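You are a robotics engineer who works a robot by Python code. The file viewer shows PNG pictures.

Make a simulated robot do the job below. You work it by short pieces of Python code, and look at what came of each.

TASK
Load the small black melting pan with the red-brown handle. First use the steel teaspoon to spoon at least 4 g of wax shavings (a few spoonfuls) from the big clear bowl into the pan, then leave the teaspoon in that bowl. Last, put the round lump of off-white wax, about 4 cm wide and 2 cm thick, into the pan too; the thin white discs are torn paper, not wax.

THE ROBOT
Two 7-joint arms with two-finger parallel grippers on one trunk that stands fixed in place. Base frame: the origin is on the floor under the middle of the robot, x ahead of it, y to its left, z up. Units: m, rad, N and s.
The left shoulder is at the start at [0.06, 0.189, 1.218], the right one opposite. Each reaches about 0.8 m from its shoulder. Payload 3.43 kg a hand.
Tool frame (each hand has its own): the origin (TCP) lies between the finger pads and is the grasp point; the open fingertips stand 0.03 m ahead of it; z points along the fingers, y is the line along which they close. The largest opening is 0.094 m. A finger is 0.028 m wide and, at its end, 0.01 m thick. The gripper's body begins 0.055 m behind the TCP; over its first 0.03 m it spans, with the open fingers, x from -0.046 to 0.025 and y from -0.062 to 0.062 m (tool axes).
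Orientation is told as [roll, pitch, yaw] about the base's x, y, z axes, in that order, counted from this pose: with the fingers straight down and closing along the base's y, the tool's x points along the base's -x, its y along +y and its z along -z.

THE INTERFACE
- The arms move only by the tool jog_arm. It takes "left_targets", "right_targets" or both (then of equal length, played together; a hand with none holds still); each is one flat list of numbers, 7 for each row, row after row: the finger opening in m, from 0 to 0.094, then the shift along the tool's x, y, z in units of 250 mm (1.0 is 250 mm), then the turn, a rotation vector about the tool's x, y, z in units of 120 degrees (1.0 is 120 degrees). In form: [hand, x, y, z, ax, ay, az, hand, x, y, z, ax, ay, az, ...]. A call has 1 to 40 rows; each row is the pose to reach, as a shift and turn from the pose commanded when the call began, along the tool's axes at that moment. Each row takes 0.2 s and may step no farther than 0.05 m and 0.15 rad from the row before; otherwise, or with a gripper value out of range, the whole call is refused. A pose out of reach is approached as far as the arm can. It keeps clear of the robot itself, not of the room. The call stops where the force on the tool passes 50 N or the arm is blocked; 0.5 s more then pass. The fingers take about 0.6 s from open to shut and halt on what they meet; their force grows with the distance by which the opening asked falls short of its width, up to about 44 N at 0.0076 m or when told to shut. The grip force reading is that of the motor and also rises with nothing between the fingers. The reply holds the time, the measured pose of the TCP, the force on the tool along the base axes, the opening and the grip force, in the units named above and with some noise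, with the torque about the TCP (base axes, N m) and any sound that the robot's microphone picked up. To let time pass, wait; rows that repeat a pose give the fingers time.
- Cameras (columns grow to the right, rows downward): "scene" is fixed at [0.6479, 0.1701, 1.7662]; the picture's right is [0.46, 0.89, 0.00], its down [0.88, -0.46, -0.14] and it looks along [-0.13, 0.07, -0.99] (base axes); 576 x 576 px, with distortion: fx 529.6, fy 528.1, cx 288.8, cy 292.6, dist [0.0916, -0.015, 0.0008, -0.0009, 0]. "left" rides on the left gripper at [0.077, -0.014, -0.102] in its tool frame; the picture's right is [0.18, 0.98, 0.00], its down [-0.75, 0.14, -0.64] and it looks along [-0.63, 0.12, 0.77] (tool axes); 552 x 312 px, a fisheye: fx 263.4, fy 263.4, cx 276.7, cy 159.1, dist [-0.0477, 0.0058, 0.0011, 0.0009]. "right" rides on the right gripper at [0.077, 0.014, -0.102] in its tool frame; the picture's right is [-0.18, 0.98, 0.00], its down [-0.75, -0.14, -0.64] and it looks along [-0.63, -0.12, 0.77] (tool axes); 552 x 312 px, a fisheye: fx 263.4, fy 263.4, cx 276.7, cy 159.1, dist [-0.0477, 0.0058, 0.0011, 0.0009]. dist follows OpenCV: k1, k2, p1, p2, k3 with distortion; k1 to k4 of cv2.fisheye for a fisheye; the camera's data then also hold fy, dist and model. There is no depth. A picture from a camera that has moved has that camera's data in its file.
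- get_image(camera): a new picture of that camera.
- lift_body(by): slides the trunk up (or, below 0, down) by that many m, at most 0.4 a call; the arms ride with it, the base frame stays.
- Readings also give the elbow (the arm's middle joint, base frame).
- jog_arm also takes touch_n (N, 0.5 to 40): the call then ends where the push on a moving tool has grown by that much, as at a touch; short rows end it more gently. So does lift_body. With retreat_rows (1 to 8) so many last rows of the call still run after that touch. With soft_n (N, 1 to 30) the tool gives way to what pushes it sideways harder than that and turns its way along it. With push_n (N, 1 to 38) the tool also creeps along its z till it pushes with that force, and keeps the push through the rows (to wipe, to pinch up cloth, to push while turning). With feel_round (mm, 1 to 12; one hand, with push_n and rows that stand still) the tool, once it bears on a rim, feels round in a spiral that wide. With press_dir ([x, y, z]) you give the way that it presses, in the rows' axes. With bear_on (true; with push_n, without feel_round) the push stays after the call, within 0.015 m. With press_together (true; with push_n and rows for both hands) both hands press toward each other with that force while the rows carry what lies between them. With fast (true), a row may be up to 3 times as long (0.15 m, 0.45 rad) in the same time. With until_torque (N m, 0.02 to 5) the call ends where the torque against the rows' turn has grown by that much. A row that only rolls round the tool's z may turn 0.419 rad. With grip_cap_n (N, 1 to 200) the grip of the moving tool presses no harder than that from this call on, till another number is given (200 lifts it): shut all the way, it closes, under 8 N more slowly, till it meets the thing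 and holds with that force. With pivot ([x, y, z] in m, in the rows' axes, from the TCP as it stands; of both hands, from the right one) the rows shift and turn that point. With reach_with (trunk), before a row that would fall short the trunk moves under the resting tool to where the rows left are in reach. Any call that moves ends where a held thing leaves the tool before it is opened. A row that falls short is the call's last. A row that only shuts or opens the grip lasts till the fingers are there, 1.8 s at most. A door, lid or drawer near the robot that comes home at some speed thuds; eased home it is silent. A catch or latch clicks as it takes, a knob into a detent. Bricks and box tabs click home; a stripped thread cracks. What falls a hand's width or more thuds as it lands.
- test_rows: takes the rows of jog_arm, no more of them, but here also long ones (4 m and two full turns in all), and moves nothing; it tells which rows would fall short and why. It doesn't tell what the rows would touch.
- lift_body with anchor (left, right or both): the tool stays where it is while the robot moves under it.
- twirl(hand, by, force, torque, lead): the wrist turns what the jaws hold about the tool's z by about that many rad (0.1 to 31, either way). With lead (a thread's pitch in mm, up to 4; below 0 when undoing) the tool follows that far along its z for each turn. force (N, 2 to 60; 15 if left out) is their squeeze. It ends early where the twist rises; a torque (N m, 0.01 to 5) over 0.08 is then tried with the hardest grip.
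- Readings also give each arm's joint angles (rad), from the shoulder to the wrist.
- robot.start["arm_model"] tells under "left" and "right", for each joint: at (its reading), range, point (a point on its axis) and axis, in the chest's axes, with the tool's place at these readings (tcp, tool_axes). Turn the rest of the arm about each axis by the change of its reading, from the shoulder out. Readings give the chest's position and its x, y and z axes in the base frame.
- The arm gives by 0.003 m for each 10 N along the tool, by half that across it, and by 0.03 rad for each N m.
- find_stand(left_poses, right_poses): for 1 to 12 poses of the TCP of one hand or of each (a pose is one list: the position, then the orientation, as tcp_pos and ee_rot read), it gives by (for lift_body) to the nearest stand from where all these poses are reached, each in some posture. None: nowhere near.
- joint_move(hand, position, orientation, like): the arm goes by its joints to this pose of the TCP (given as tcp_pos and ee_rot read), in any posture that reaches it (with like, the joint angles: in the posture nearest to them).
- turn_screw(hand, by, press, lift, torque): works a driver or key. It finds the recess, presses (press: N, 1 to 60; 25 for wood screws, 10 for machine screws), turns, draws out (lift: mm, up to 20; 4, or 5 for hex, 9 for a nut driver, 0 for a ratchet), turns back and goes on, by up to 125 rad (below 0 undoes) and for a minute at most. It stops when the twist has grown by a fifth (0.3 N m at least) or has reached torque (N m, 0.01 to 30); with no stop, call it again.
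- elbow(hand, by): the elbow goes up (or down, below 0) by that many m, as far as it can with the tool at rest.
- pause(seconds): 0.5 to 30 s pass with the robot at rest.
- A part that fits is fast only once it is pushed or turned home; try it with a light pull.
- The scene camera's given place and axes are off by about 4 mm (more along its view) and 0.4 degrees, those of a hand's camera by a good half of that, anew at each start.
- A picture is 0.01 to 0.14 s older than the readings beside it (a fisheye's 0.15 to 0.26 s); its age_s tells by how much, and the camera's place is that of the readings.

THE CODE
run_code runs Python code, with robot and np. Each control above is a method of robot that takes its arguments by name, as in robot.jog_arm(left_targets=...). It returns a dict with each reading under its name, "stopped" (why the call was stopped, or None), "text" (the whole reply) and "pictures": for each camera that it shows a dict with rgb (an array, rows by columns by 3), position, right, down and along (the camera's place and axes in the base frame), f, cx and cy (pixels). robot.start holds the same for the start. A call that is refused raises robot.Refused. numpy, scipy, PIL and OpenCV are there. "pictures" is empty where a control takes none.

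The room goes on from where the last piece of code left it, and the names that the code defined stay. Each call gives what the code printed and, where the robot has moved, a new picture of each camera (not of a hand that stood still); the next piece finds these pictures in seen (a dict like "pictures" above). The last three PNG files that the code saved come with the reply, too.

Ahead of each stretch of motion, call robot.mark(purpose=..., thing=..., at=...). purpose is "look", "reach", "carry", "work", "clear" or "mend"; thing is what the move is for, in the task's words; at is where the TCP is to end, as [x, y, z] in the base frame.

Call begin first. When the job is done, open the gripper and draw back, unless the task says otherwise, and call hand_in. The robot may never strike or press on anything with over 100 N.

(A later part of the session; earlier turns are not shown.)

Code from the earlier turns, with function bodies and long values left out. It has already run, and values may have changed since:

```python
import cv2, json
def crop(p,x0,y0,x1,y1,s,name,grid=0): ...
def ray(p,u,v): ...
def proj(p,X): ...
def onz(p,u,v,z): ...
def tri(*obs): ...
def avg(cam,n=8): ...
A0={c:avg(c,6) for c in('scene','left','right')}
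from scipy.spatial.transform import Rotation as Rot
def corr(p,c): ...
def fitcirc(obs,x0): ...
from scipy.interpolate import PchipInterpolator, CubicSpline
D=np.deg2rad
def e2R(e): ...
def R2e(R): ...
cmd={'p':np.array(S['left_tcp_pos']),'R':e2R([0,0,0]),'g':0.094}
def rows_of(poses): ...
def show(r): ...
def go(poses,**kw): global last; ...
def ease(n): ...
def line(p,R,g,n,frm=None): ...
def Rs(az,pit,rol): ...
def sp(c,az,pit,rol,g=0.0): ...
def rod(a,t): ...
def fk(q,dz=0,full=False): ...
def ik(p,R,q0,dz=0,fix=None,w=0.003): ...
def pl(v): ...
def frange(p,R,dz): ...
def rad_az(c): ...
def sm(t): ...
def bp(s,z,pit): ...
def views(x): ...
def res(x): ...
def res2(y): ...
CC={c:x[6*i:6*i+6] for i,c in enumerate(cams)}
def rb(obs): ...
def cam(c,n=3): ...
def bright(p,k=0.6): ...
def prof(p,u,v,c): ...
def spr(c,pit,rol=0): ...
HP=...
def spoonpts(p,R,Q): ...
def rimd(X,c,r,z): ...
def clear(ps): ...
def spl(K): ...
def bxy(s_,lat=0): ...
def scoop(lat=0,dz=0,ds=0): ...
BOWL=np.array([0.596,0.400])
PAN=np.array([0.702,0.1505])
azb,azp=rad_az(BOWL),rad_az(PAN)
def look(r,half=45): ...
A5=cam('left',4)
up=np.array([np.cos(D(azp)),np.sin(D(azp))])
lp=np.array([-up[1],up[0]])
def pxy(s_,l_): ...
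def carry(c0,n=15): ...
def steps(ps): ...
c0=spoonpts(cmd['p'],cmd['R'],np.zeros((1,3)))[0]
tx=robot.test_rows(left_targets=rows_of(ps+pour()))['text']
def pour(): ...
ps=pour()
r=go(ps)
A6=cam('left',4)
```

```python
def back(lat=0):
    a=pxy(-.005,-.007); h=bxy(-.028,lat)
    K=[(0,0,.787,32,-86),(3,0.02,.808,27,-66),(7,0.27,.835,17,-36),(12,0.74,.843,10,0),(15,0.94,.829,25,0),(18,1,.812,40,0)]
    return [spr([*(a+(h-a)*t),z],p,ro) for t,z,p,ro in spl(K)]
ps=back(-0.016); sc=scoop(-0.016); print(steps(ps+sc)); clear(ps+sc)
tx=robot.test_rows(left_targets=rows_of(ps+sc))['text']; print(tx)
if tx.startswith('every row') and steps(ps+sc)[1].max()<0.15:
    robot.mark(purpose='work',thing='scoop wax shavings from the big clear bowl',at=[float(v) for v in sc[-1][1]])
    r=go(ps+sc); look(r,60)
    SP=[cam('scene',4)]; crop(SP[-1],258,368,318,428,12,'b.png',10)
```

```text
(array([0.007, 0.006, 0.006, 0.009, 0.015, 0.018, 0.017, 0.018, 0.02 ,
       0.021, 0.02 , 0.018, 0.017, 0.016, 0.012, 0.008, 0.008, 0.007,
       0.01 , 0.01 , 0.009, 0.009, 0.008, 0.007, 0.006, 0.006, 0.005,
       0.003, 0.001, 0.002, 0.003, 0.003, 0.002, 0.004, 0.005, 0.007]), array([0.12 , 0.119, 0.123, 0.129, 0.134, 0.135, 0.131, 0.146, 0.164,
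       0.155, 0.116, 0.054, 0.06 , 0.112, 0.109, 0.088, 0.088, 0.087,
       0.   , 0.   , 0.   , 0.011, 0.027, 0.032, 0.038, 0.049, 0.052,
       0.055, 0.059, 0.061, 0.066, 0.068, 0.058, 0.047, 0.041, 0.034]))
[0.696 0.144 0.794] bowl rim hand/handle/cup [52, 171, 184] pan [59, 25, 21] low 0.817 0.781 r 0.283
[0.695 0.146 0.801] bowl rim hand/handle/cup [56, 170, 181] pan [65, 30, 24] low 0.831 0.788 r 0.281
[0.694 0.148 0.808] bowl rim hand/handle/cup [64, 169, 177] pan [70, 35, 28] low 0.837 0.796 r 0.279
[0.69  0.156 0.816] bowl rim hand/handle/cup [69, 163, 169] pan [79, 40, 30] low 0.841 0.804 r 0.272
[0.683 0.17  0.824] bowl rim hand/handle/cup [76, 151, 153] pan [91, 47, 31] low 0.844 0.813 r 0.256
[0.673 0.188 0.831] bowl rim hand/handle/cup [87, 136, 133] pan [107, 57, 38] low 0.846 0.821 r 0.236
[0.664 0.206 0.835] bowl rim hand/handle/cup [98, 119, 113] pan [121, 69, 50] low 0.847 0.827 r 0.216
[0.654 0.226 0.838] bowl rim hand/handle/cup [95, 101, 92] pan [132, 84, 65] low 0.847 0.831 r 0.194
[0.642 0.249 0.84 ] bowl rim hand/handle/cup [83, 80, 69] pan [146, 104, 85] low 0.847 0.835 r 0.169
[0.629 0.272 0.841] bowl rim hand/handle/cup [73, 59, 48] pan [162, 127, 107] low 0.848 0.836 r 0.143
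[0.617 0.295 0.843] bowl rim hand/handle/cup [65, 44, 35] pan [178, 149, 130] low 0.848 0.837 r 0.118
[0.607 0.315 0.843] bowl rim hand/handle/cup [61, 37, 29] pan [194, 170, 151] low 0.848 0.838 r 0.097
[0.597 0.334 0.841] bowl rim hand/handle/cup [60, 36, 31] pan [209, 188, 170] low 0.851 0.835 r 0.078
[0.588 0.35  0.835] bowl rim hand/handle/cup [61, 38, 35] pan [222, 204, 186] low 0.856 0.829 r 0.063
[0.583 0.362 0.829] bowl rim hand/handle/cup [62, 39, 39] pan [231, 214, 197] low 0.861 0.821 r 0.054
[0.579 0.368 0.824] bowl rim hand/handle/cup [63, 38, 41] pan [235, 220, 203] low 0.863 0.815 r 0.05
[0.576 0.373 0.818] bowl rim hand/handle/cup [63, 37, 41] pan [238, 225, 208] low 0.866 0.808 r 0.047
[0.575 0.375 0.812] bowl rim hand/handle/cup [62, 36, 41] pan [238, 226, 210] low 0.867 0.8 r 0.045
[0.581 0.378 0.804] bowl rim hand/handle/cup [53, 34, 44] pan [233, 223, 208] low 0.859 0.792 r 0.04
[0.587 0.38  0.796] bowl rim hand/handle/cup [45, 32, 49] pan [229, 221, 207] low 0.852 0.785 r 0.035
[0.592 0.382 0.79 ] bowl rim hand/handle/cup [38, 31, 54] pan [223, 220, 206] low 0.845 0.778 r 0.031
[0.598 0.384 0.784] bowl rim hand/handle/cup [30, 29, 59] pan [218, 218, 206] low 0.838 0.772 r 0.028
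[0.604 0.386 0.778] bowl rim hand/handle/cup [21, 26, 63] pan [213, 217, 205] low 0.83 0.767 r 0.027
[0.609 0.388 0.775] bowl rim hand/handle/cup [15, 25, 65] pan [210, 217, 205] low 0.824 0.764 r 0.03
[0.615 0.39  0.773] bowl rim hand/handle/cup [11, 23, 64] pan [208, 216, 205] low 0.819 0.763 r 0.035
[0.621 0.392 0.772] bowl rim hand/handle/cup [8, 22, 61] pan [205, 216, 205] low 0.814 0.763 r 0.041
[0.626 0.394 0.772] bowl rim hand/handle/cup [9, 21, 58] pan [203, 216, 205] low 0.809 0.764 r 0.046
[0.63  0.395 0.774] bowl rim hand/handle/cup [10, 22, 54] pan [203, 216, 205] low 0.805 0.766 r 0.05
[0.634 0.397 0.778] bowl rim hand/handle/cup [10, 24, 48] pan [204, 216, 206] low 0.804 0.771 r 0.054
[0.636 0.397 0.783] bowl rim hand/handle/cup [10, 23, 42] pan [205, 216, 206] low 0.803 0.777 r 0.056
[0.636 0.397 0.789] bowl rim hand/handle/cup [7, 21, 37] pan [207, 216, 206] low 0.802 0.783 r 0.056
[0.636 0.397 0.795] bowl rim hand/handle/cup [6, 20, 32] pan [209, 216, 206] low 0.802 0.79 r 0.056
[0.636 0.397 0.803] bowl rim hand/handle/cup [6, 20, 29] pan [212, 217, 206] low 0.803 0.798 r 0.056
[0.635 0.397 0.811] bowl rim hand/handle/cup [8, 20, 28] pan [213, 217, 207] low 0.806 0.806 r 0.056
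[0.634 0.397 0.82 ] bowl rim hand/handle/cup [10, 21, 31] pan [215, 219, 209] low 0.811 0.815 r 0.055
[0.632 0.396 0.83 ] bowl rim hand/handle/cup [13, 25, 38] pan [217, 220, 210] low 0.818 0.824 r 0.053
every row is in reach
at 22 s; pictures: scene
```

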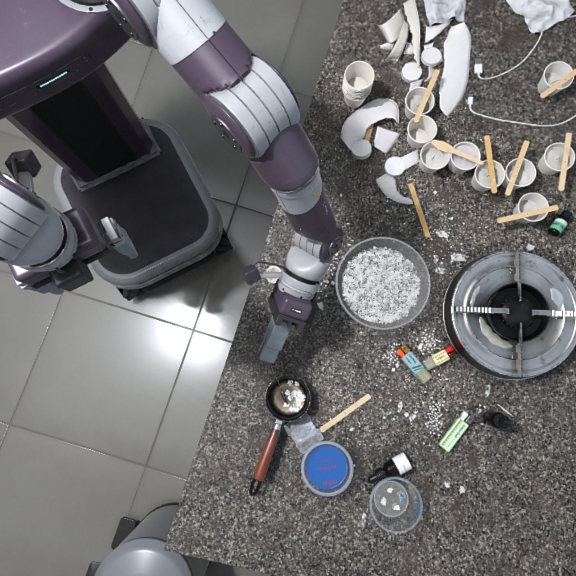

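```python
def back(lat=0):
    a=pxy(-.005,-.007); h=bxy(-.028,lat)
    K=[(0,0,.787,32,-86),(3,0.02,.808,27,-65),(7,0.25,.835,17,-36),(10,0.53,.842,11,-14),(13,0.78,.843,10,0),(16,0.95,.829,25,0),(19,1,.812,40,0)]
    return [spr([*(a+(h-a)*t),z],p,ro) for t,z,p,ro in spl(K)]
def scoop(lat=0,dz=0,ds=0.003):
    K=[(0,-.028,.812,40),(3,-.010+ds,.790+dz,40),(6,.008+ds,.775+dz,36),(9,.026+ds,.772+dz,28),(12,.036+ds,.783+dz,18),(15,.036+ds,.804,7),(18,.033,.830,0)]
    return [spr([*bxy(a,lat),z],p) for a,z,p in spl(K)]
def minclear(ps):
    return min(rimd(p+HP@R.T,BOWL,.084,.809) for g,p,R in ps)
def do_scoop(lat,dz=0):
    ps=back(lat)+scoop(lat,dz); tx=robot.test_rows(left_targets=rows_of(ps))['text']; print(tx,steps(ps)[1].max(),minclear(ps))
    assert tx.startswith('every row') and steps(ps)[1].max()<0.15 and minclear(ps)>0.007
    robot.mark(purpose='work',thing='scoop wax shavings from the big clear bowl',at=[float(v) for v in ps[-1][1]])
    r=go(ps); look(r,60)
    SP.append(cam('scene',4)); crop(SP[-1],258,368,318,428,12,'b.png',10); return r
SP=[]
r=do_scoop(-0.012)
```

```text
every row is in reach 0.137 0.009846143571867036
t 29.8 stop None [0.5251, 0.3598, 0.8506] [0.004, -0.817, 0.351] F [-0.2, 0.0, 0.4] T [0.01, 0.02, -0.03] w 0.0069 44.6 q [0.349, 0.869, 0.897, 1.229, 0.007, -0.675, -0.005] chest [0.0012, 0.0013, 1.2158]
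 err mm [-0.1 -1.2  2.1] deg [ 0.11  0.14 -0.05]
at 30 s; pictures: scene, left, a.png, b.png
```

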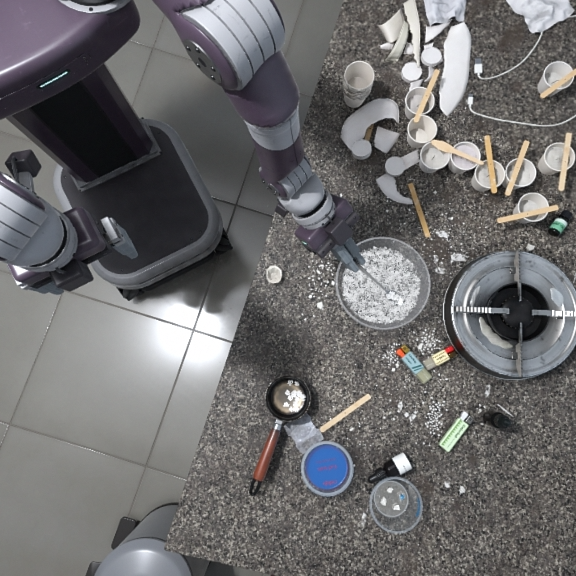

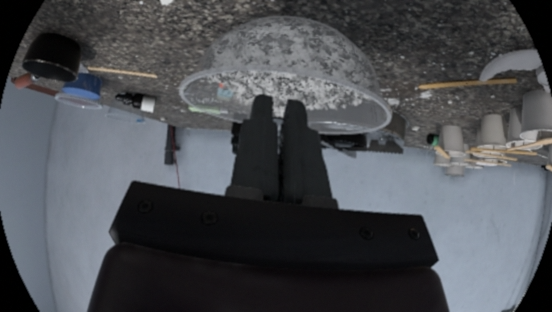

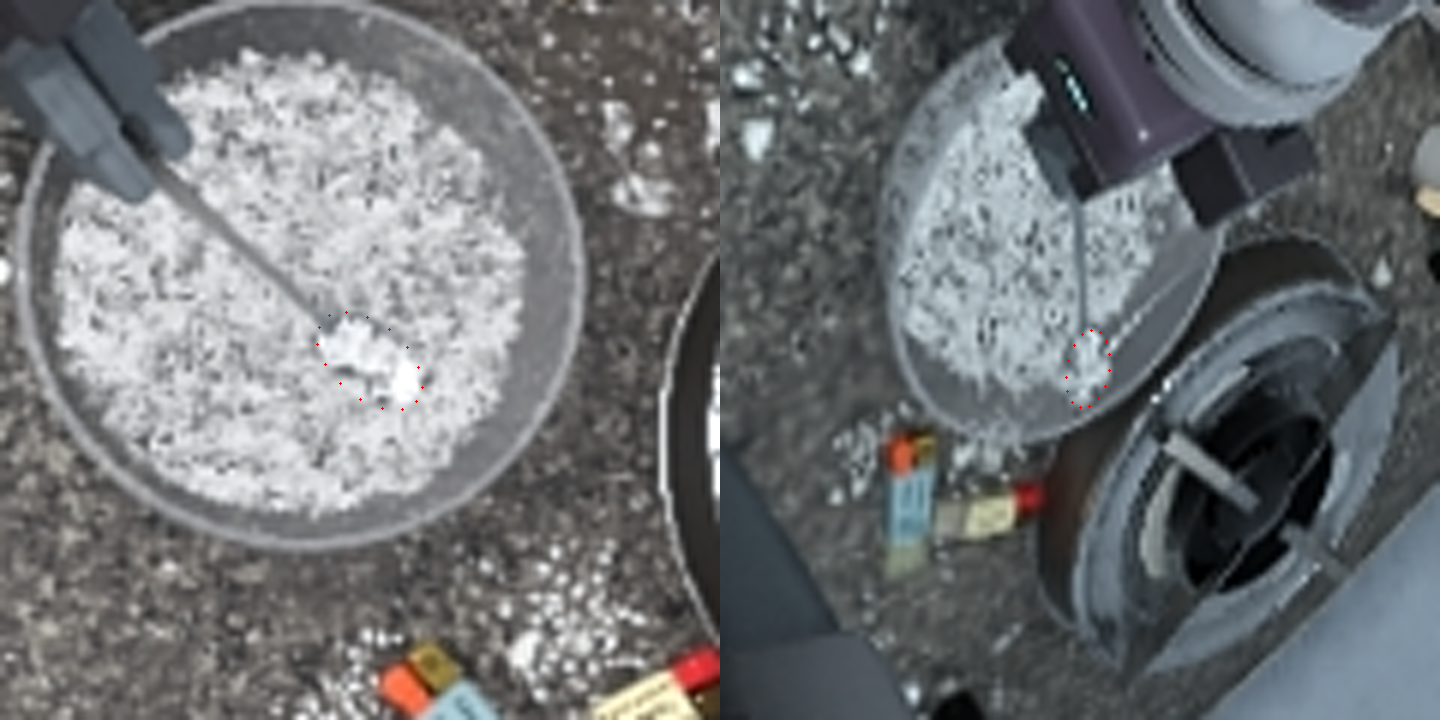

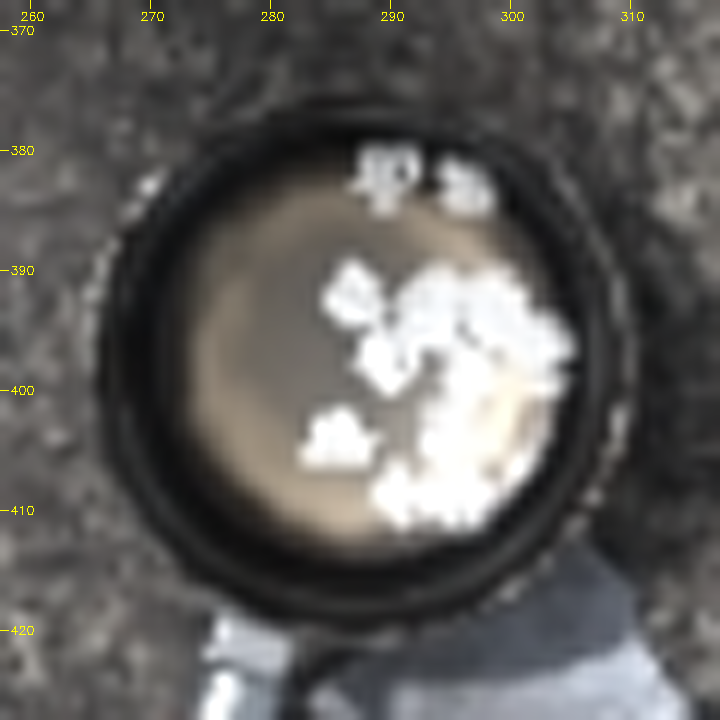

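```python
def do_pour():
    c0=spoonpts(cmd['p'],cmd['R'],np.zeros((1,3)))[0]
    ps=carry(c0)+pour(); tx=robot.test_rows(left_targets=rows_of(ps))['text']; print(tx,minclear(ps))
    assert tx.startswith('every row')
    robot.mark(purpose='work',thing='bring the spoonful of wax shavings to the melting pan and tip it in',at=[float(v) for v in ps[-1][1]])
    r=go(ps); P=cam('scene',4); crop(P,258,368,318,428,12,'c.png',10); return r
r=do_pour()
def diffim(P,name):
    a=cv2.GaussianBlur(P['rgb'].astype(np.float32).mean(2),(0,0),0.8); b=cv2.GaussianBlur(A0['scene']['rgb'].astype(np.float32).mean(2),(0,0),0.8)
    d=np.log(a+8)-np.log(b+8); d-=cv2.medianBlur(np.clip(d*100+128,0,255).astype(np.uint8),15).astype(np.float32)/100-1.28
    im=np.clip(128+d*200,0,255).astype(np.uint8); crop(np.dstack([im]*3),220,200,470,480,4,name,20)
diffim(cam('scene',4),'d.png')
```

```text
every row is in reach 0.017332258651764642
t 36.3 stop None [0.6017, 0.1662, 0.8504] [-1.104, 0.328, 0.818] F [0.4, -0.3, -0.7] T [-0.01, 0.0, -0.01] w 0.0069 44.4 q [0.283, 1.501, 0.169, 1.098, -1.389, -1.028, 2.34] chest [0.0025, 0.0011, 1.2166]
 err mm [-0.9 -1.7  2.4] deg [-0.18  0.1   0.06]
at 36 s; pictures: scene, left, c.png, d.png
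```

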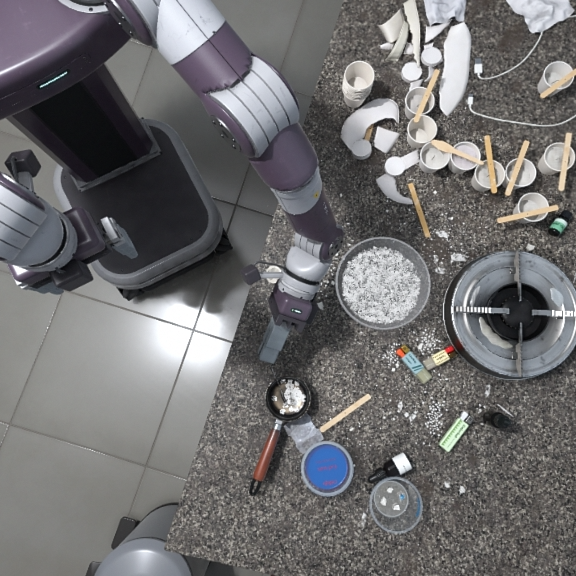

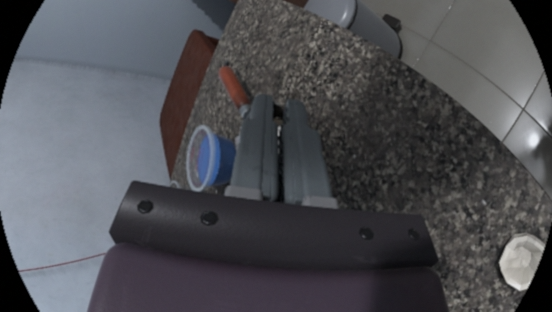

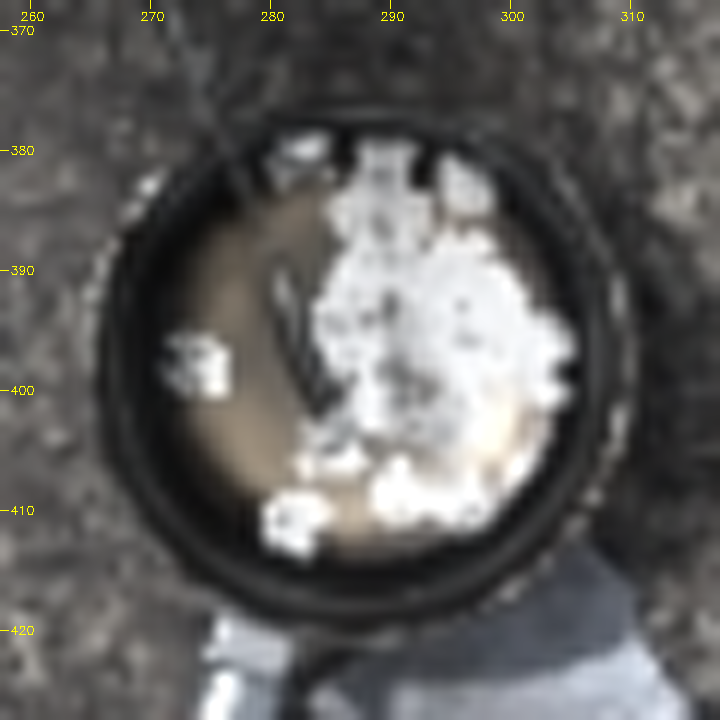

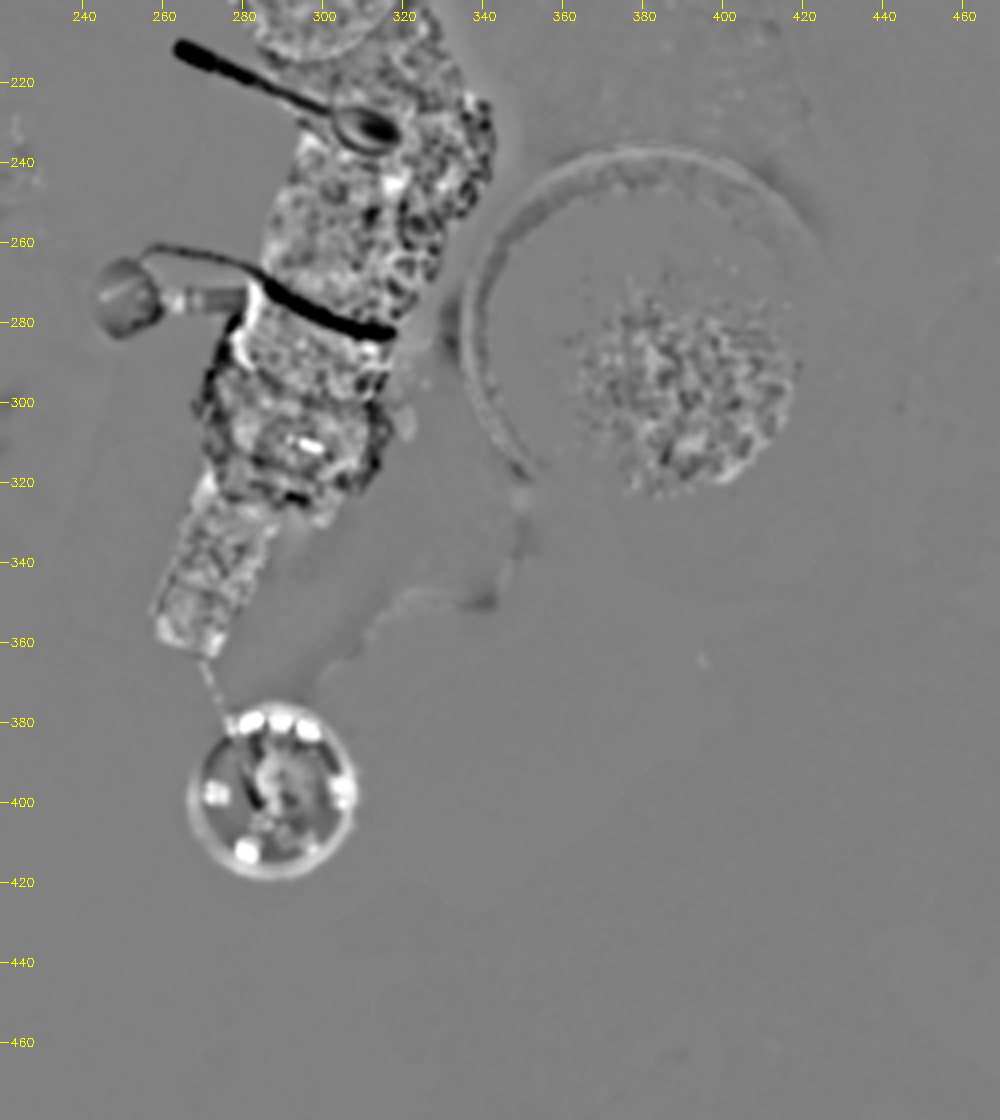

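```python
def scoop(lat=0,dz=0,ds=0.003):
    K=[(0,-.028,.812,40),(3,-.010+ds,.790+dz,40),(6,.009+ds,.774+dz,36),(9,.027+ds,.771+dz,27),(13,.040+ds,.783+dz,14),(16,.040+ds,.801,5),(19,.036,.830,0)]
    return [spr([*bxy(a,lat),z],p) for a,z,p in spl(K)]
r=do_scoop(0.012)
```

```text
every row is in reach 0.137 0.005141366063916108
Traceback (most recent call last):
  File "code22", line 5, in <module>
    r=do_scoop(0.012)
  File "code20", line 13, in do_scoop
    assert tx.startswith('every row') and steps(ps)[1].max()<0.15 and minclear(ps)>0.007
           ^^^^^^^^^^^^^^^^^^^^^^^^^^^^^^^^^^^^^^^^^^^^^^^^^^^^^^^^^^^^^^^^^^^^^^^^^^^^^
AssertionError
at 36 s; pictures: scene
```

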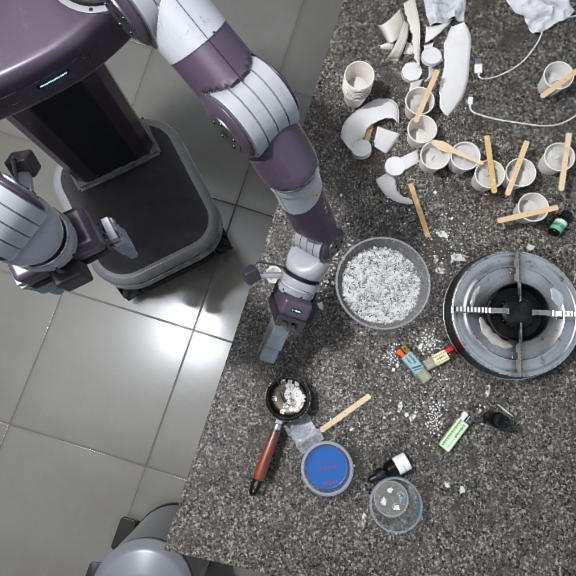

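```python
def scoop(lat=0,dz=0,ds=0.003):
    K=[(0,-.028,.812,40),(3,-.010+ds,.790+dz,40),(6,.009+ds,.774+dz,36),(9,.027+ds,.771+dz,28),(13,.040+ds,.783+dz,16.5),(16,.040+ds,.802,7),(19,.036,.830,0)]
    return [spr([*bxy(a,lat),z],p) for a,z,p in spl(K)]
r=do_scoop(0.012)
```

```text
every row is in reach 0.137 0.010765678132864442
t 44.6 stop None [0.5192, 0.3796, 0.8493] [0.002, -0.812, 0.393] F [-0.3, 0.6, -0.6] T [0.02, 0.03, -0.02] w 0.0069 43.9 q [0.394, 0.883, 0.874, 1.236, 0.003, -0.667, -0.003] chest [0.0013, 0.0012, 1.2163]
 err mm [-1.2 -1.7  0.8] deg [-0.07  0.38 -0.12]
at 45 s; pictures: scene, left, a.png, b.png
```

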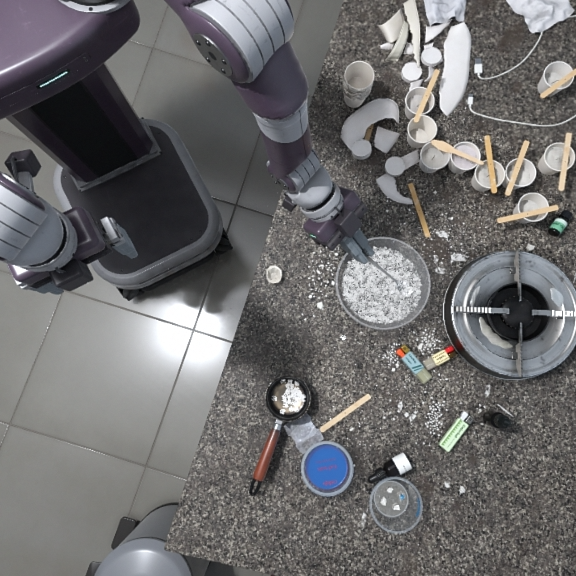

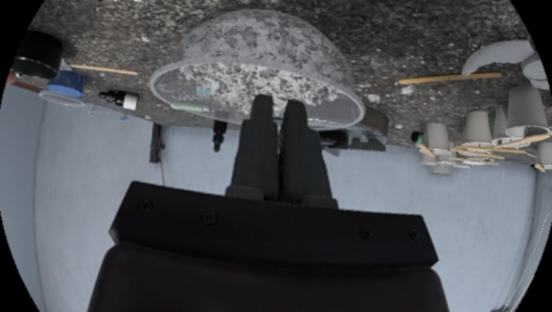

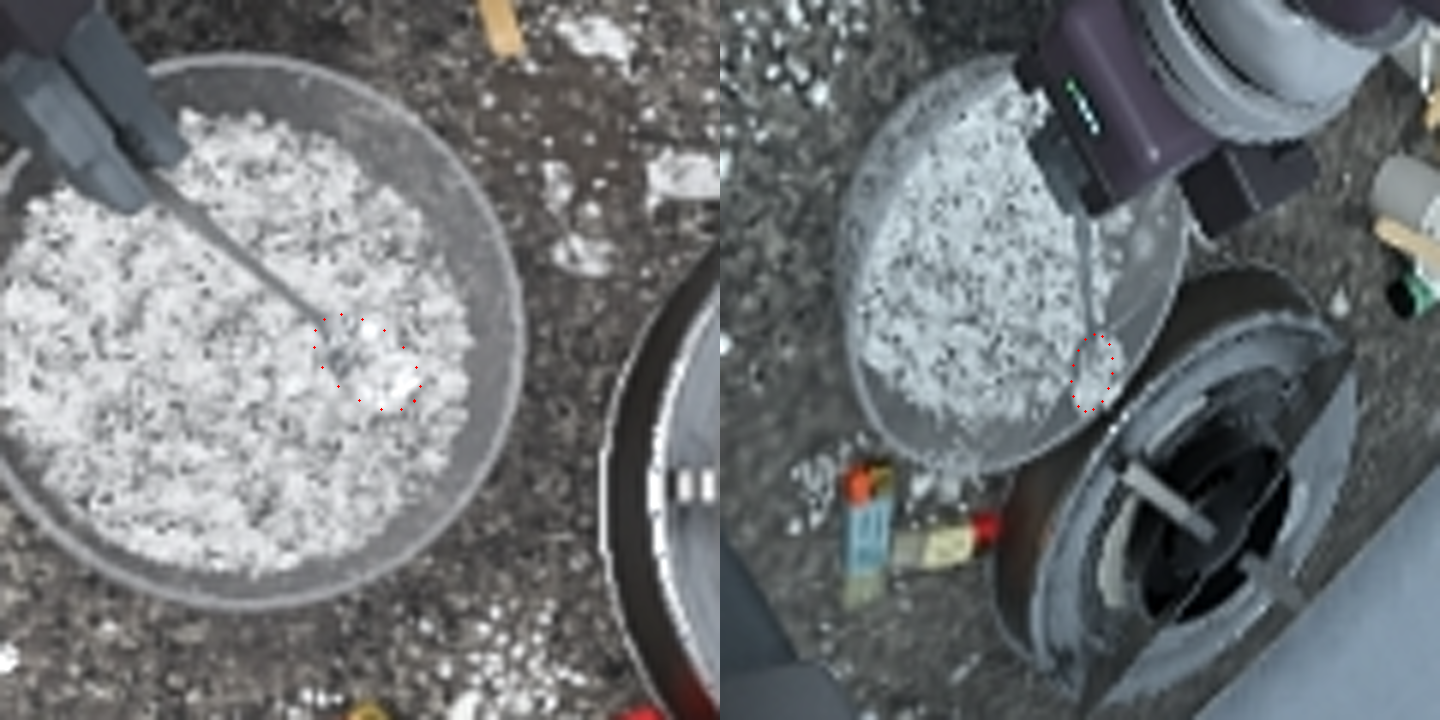

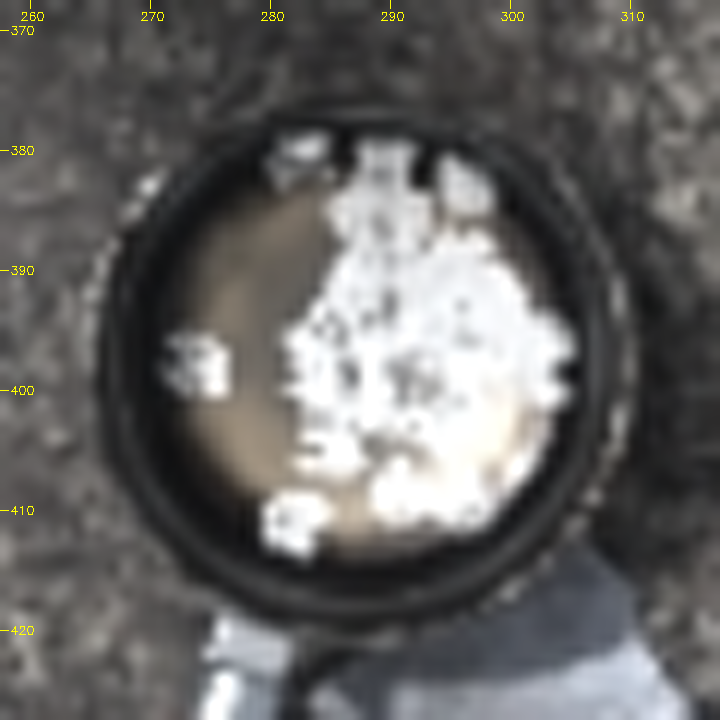

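```python
LO=-0.006
def pxy(s_,l_): return PAN+s_*up+(l_+LO)*lp
r=do_pour(); diffim(cam('scene',4),'d.png')
```

```text
every row is in reach 0.019624918801371308
t 50.6 stop None [0.6027, 0.1612, 0.8501] [-1.102, 0.325, 0.817] F [0.1, 0.4, 0.1] T [-0.03, 0.02, -0.01] w 0.0069 43.5 q [0.267, 1.494, 0.175, 1.107, -1.37, -1.021, 2.33] chest [0.003, 0.0016, 1.2161]
 err mm [ 0.4 -0.7  2.1] deg [ 0.02  0.06 -0.03]
at 51 s; pictures: scene, left, c.png, d.png
```

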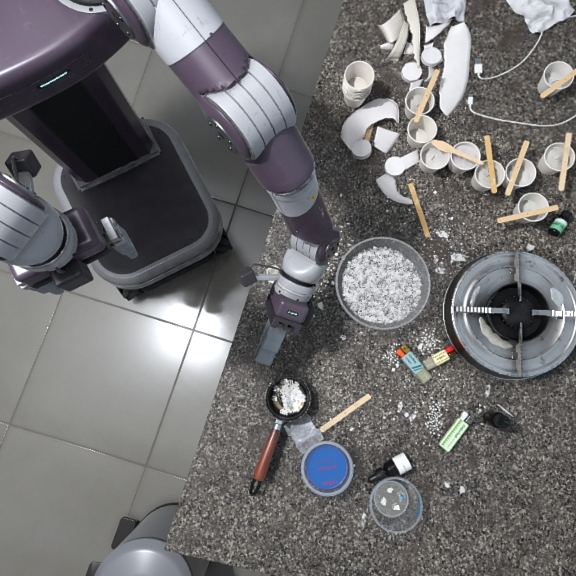

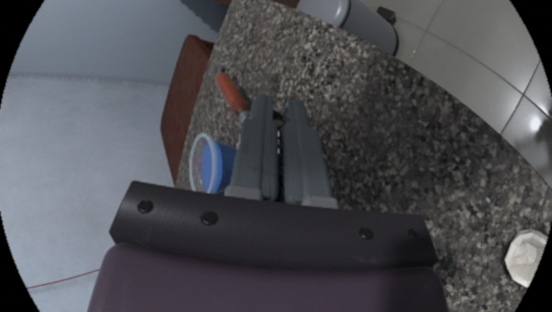

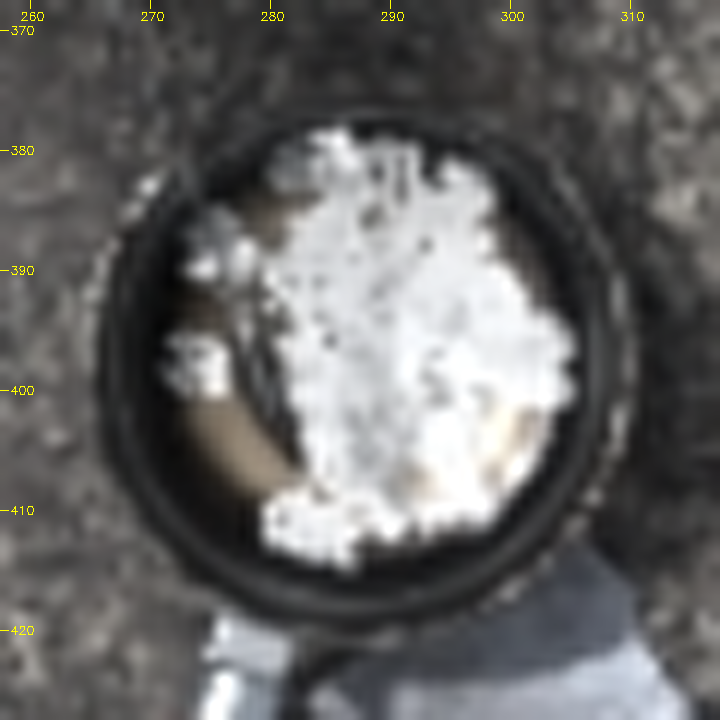

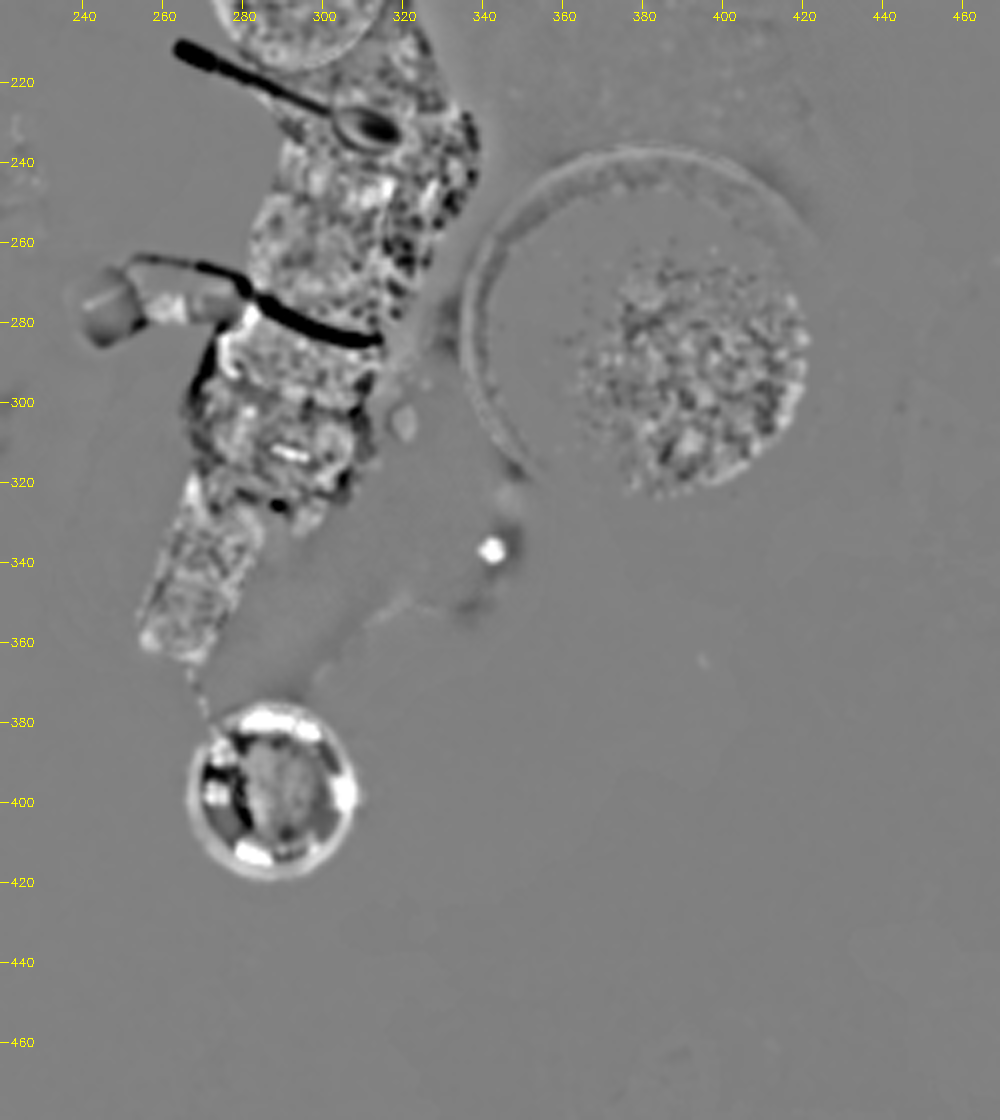

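```python
r=do_scoop(0.0)
_carry=carry
def carry(c0,n=21): return _carry(c0,n)
look(r,20)
```

```text
every row is in reach 0.137 0.01239894358113949
t 58.5 stop None [0.5233, 0.3704, 0.8489] [-0.005, -0.817, 0.379] F [0.3, 0.2, -0.7] T [-0.01, 0.0, -0.03] w 0.0069 44.1 q [0.374, 0.89, 0.859, 1.25, -0.003, -0.675, 0.005] chest [0.001, 0.0005, 1.2149]
 err mm [-1.  -1.3  0.4] deg [-0.22  0.02 -0.02]
at 59 s; pictures: scene, left, b.png, a.png
```

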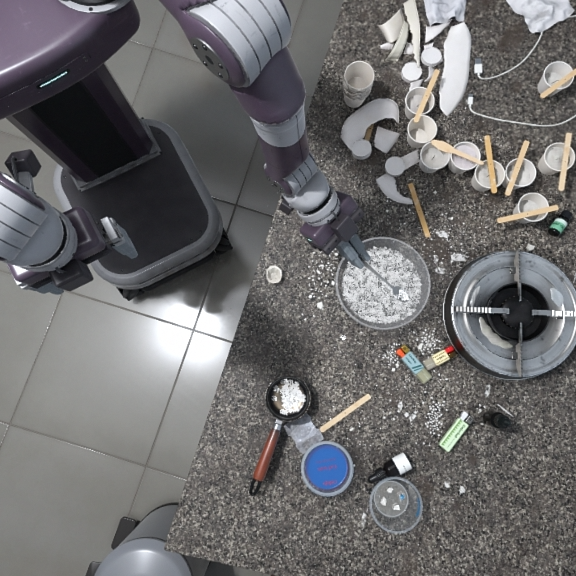

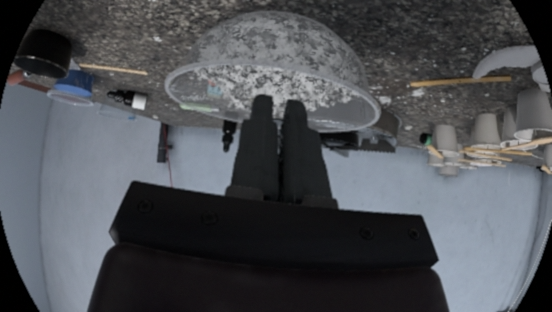

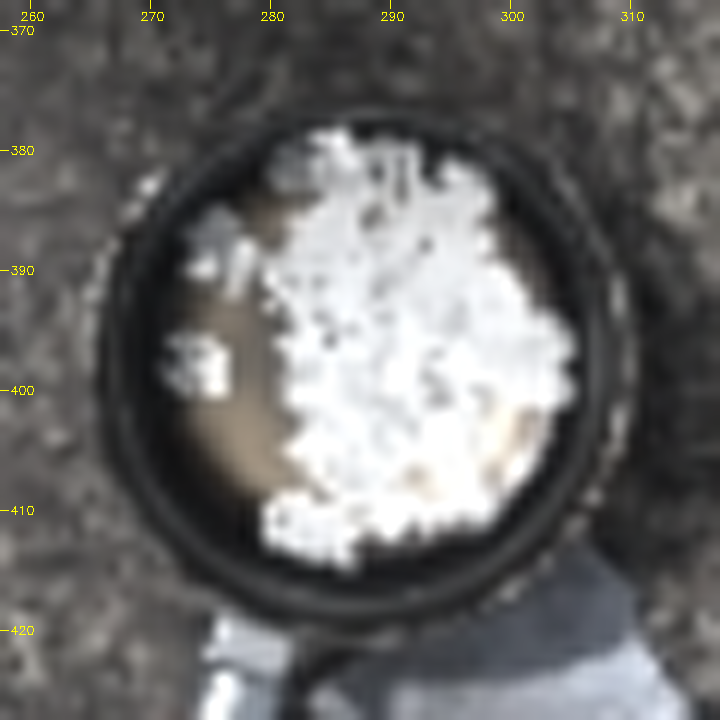

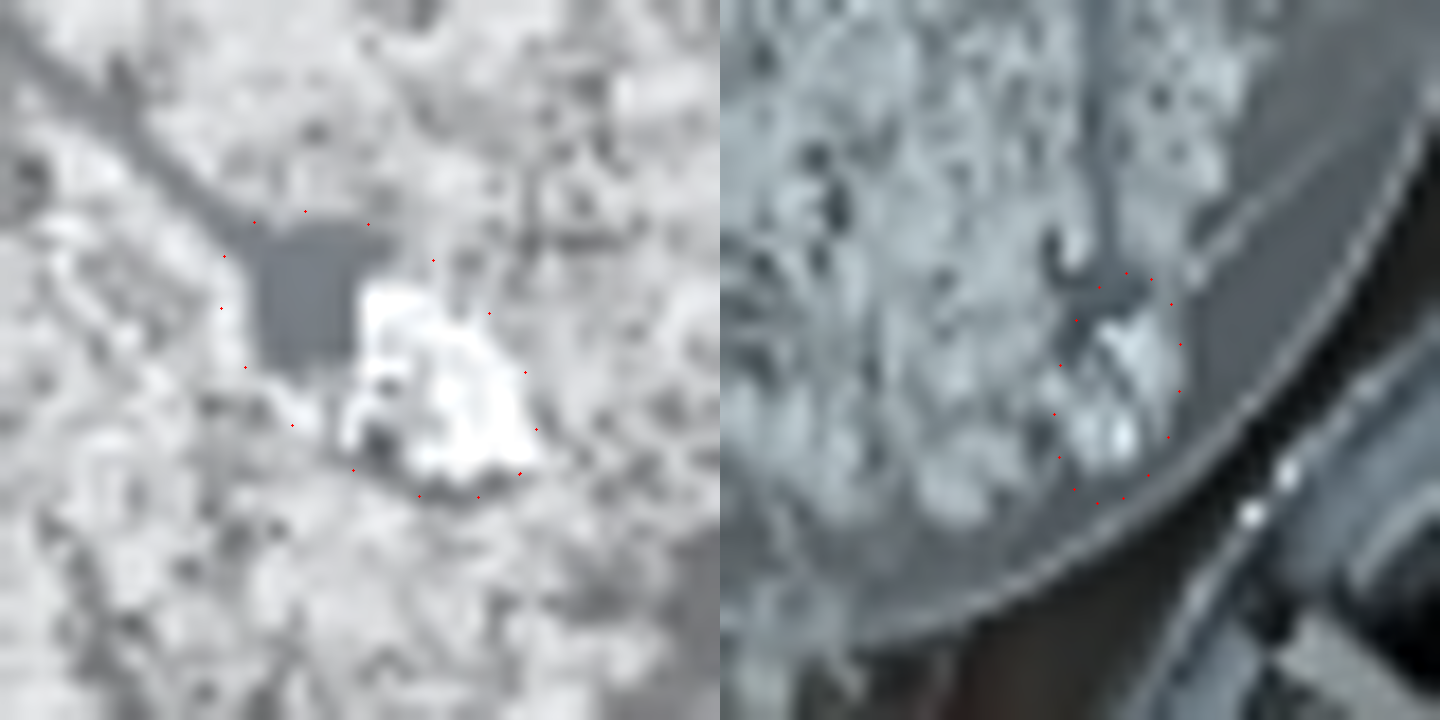

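```python
def heightmap(Pa,Pb,c,half,zs,res_=0.001,sig=7):
    xs=np.arange(-half,half,res_); X,Y=np.meshgrid(xs,xs,indexing='ij'); sc=[]
    ga=Pa['rgb'].astype(np.float32).mean(2); gb=Pb['rgb'].astype(np.float32).mean(2)
    for z in zs:
        Q=np.stack([X.ravel()+c[0],Y.ravel()+c[1],np.full(X.size,z)],1); I=[]
        for P,g in((Pa,ga),(Pb,gb)):
            uv=proj(P,Q).astype(np.float32); i=cv2.remap(g,uv[:,0].reshape(X.shape),uv[:,1].reshape(X.shape),cv2.INTER_CUBIC)
            i=cv2.GaussianBlur(i,(0,0),1.0); I.append(i-cv2.GaussianBlur(i,(0,0),5))
        f=lambda a:cv2.GaussianBlur(a,(0,0),sig)
        sc.append(f(I[0]*I[1])/np.sqrt(f(I[0]**2)*f(I[1]**2)+1e-3))
    sc=np.array(sc); return zs[sc.argmax(0)],sc.max(0)
Ps,Pr=cam('scene',4),cam('right',4)
for a,b in((corr(A0['scene'],CC['scene']),corr(A0['right'],CC['right'])),(Ps,Pr)):
    H,Cf=heightmap(a,b,BOWL,0.08,np.arange(0.76,0.805,0.001))
    for s_ in np.arange(-0.05,0.061,0.01):
        row=[]
        for la in np.arange(-0.04,0.041,0.01):
            i,j=((bxy(s_,la)-BOWL+0.08)/0.001).astype(int); row.append('%d(%.1f)'%(round(H[i,j]*1e3),Cf[i,j]))
        print('%.2f'%s_,' '.join(row))
    print()
```

```text
-0.05 769(0.5) 786(0.6) 785(0.5) 779(0.5) 781(0.5) 782(0.6) 782(0.6) 781(0.7) 779(0.6)
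-0.04 785(0.3) 785(0.6) 784(0.6) 783(0.6) 782(0.5) 781(0.5) 780(0.6) 780(0.6) 780(0.5)
-0.03 783(0.4) 784(0.5) 784(0.6) 783(0.7) 783(0.6) 782(0.6) 783(0.6) 784(0.5) 786(0.4)
-0.02 783(0.6) 783(0.5) 783(0.6) 783(0.7) 783(0.6) 783(0.5) 783(0.6) 782(0.5) 766(0.3)
-0.01 782(0.6) 781(0.5) 780(0.4) 781(0.4) 784(0.6) 784(0.6) 783(0.5) 766(0.4) 801(0.3)
0.00 783(0.5) 781(0.5) 769(0.3) 784(0.3) 783(0.6) 783(0.6) 783(0.6) 783(0.5) 783(0.5)
0.01 784(0.6) 783(0.6) 783(0.4) 784(0.4) 782(0.5) 782(0.5) 783(0.4) 784(0.5) 783(0.6)
0.02 783(0.7) 782(0.5) 775(0.3) 783(0.3) 783(0.5) 786(0.4) 760(0.3) 785(0.5) 784(0.6)
0.03 782(0.7) 802(0.5) 775(0.3) 784(0.4) 785(0.6) 785(0.6) 785(0.5) 785(0.4) 784(0.5)
0.04 782(0.6) 782(0.5) 782(0.5) 783(0.6) 783(0.6) 785(0.5) 784(0.5) 784(0.4) 785(0.5)
0.05 782(0.8) 782(0.7) 781(0.7) 781(0.6) 782(0.7) 784(0.6) 784(0.7) 784(0.6) 784(0.7)
0.06 782(0.9) 782(0.9) 781(0.8) 782(0.7) 783(0.7) 783(0.7) 784(0.8) 784(0.8) 784(0.8)

-0.05 768(0.5) 768(0.5) 768(0.4) 778(0.3) 803(0.2) 802(0.4) 802(0.5) 799(0.5) 801(0.2)
-0.04 782(0.3) 782(0.6) 781(0.5) 778(0.4) 777(0.4) 802(0.3) 805(0.3) 804(0.4) 803(0.2)
-0.03 781(0.4) 782(0.5) 781(0.5) 779(0.5) 778(0.4) 805(0.3) 805(0.2) 805(0.2) 804(0.2)
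-0.02 782(0.6) 782(0.5) 780(0.5) 779(0.5) 778(0.3) 805(0.1) 805(0.1) 804(0.3) 788(0.2)
-0.01 782(0.5) 781(0.5) 779(0.4) 777(0.5) 775(0.4) 773(0.2) 802(0.3) 804(0.3) 790(0.2)
0.00 780(0.5) 783(0.3) 803(0.3) 774(0.4) 773(0.5) 773(0.5) 774(0.4) 790(0.2) 788(0.3)
0.01 778(0.7) 777(0.5) 772(0.3) 773(0.3) 773(0.3) 773(0.4) 774(0.4) 789(0.1) 788(0.3)
0.02 777(0.8) 777(0.6) 773(0.3) 773(0.2) 771(0.2) 770(0.3) 798(0.2) 798(0.2) 772(0.3)
0.03 778(0.7) 778(0.5) 776(0.4) 775(0.4) 773(0.3) 769(0.3) 763(0.4) 773(0.4) 772(0.6)
0.04 782(0.7) 782(0.7) 779(0.5) 776(0.5) 775(0.4) 760(0.2) 762(0.2) 773(0.3) 773(0.4)
0.05 782(0.7) 784(0.7) 784(0.5) 777(0.4) 760(0.1) 785(0.3) 785(0.3) 783(0.4) 786(0.5)
0.06 783(0.8) 785(0.7) 784(0.5) 793(0.3) 792(0.3) 789(0.3) 785(0.2) 786(0.4) 786(0.7)
at 59 s; pictures: none, as the robot has not moved
```

```python
def scoop(lat=0,dz=0):
    K=[(0,-.040,.808,45),(3,-.024,.783,45),(6,-.002,.769+dz,41),(10,.032,.764+dz,30),(14,.044,.779,19),(17,.045,.800,8),(20,.038,.830,0)]
    return [spr([*bxy(a,lat),z],p) for a,z,p in spl(K)]
def back(lat=0):
    a=spoonpts(cmd['p'],cmd['R'],np.zeros((1,3)))[0][:2]; h=bxy(-.040,lat)
    K=[(0,0,.787,32,-86),(3,0.02,.808,27,-65),(7,0.25,.835,17,-36),(10,0.53,.842,11,-14),(13,0.78,.843,10,0),(16,0.95,.829,27,0),(19,1,.808,45,0)]
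    return [spr([*(a+(h-a)*t),z],p,ro) for t,z,p,ro in spl(K)]
clear(scoop(-0.014))
```

```text
[0.568 0.375 0.798] bowl rim hand/handle/cup [53, 25, 34] pan [235, 227, 212] low 0.861 0.786 r 0.05
[0.573 0.377 0.79 ] bowl rim hand/handle/cup [44, 23, 39] pan [228, 225, 210] low 0.852 0.777 r 0.045
[0.578 0.379 0.783] bowl rim hand/handle/cup [37, 22, 46] pan [222, 223, 210] low 0.846 0.77 r 0.04
[0.585 0.381 0.777] bowl rim hand/handle/cup [30, 22, 54] pan [217, 222, 209] low 0.839 0.765 r 0.034
[0.592 0.384 0.772] bowl rim hand/handle/cup [24, 22, 61] pan [212, 221, 208] low 0.832 0.76 r 0.029
[0.599 0.386 0.769] bowl rim hand/handle/cup [17, 22, 67] pan [209, 220, 208] low 0.826 0.757 r 0.025
[0.607 0.389 0.767] bowl rim hand/handle/cup [12, 23, 71] pan [206, 219, 208] low 0.821 0.756 r 0.028
[0.617 0.393 0.765] bowl rim hand/handle/cup [9, 23, 69] pan [204, 218, 208] low 0.815 0.755 r 0.035
[0.625 0.396 0.764] bowl rim hand/handle/cup [13, 25, 65] pan [201, 218, 208] low 0.809 0.755 r 0.044
[0.631 0.398 0.764] bowl rim hand/handle/cup [15, 28, 62] pan [199, 218, 208] low 0.804 0.755 r 0.05
[0.635 0.399 0.765] bowl rim hand/handle/cup [16, 29, 58] pan [199, 218, 208] low 0.801 0.757 r 0.054
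[0.638 0.401 0.769] bowl rim hand/handle/cup [16, 31, 53] pan [199, 218, 209] low 0.8 0.761 r 0.058
[0.641 0.402 0.774] bowl rim hand/handle/cup [16, 32, 47] pan [201, 218, 209] low 0.8 0.767 r 0.061
[0.642 0.402 0.779] bowl rim hand/handle/cup [15, 31, 41] pan [202, 218, 209] low 0.8 0.773 r 0.063
[0.643 0.402 0.785] bowl rim hand/handle/cup [13, 30, 35] pan [204, 218, 209] low 0.8 0.78 r 0.064
[0.643 0.402 0.792] bowl rim hand/handle/cup [12, 29, 29] pan [207, 218, 209] low 0.8 0.787 r 0.064
[0.643 0.402 0.8  ] bowl rim hand/handle/cup [12, 28, 23] pan [209, 219, 209] low 0.802 0.795 r 0.065
[0.642 0.402 0.809] bowl rim hand/handle/cup [14, 28, 20] pan [213, 219, 210] low 0.806 0.803 r 0.064
[0.64  0.401 0.819] bowl rim hand/handle/cup [15, 27, 25] pan [215, 221, 211] low 0.811 0.813 r 0.061
[0.637 0.4   0.83 ] bowl rim hand/handle/cup [17, 29, 34] pan [217, 222, 213] low 0.818 0.824 r 0.058
at 59 s; pictures: none, as the robot has not moved
```

```python
K=[(0,.036,0,.830,0),(4,-.005,-.007,.822,22),(8,-.040,-.014,.808,45)]
ps=[spr([*bxy(a,b),z],p) for a,b,z,p in spl(K)]; sc=scoop(-0.014,0.002)
print(robot.test_rows(left_targets=rows_of(ps+sc))['text'],steps(ps)[1].max(),minclear(ps+sc))
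robot.mark(purpose='work',thing='fill the teaspoon with wax shavings in the big clear bowl',at=[float(v) for v in sc[-1][1]])
r=go(ps+sc,touch_n=5); look(r,20)
```

```text
every row is in reach 0.102 0.010456016428733029
t 67.1 stop None [0.5295, 0.3595, 0.8496] [-0.006, -0.821, 0.353] F [0.6, -0.3, -0.2] T [0.01, 0.02, 0.01] w 0.0069 43.9 q [0.351, 0.89, 0.867, 1.236, -0.002, -0.674, 0.005] chest [0.0011, 0.0006, 1.2149]
 err mm [-1.  -1.6  1.1] deg [-0.17 -0.21 -0.16]
at 67 s; pictures: scene, left, a.png
```

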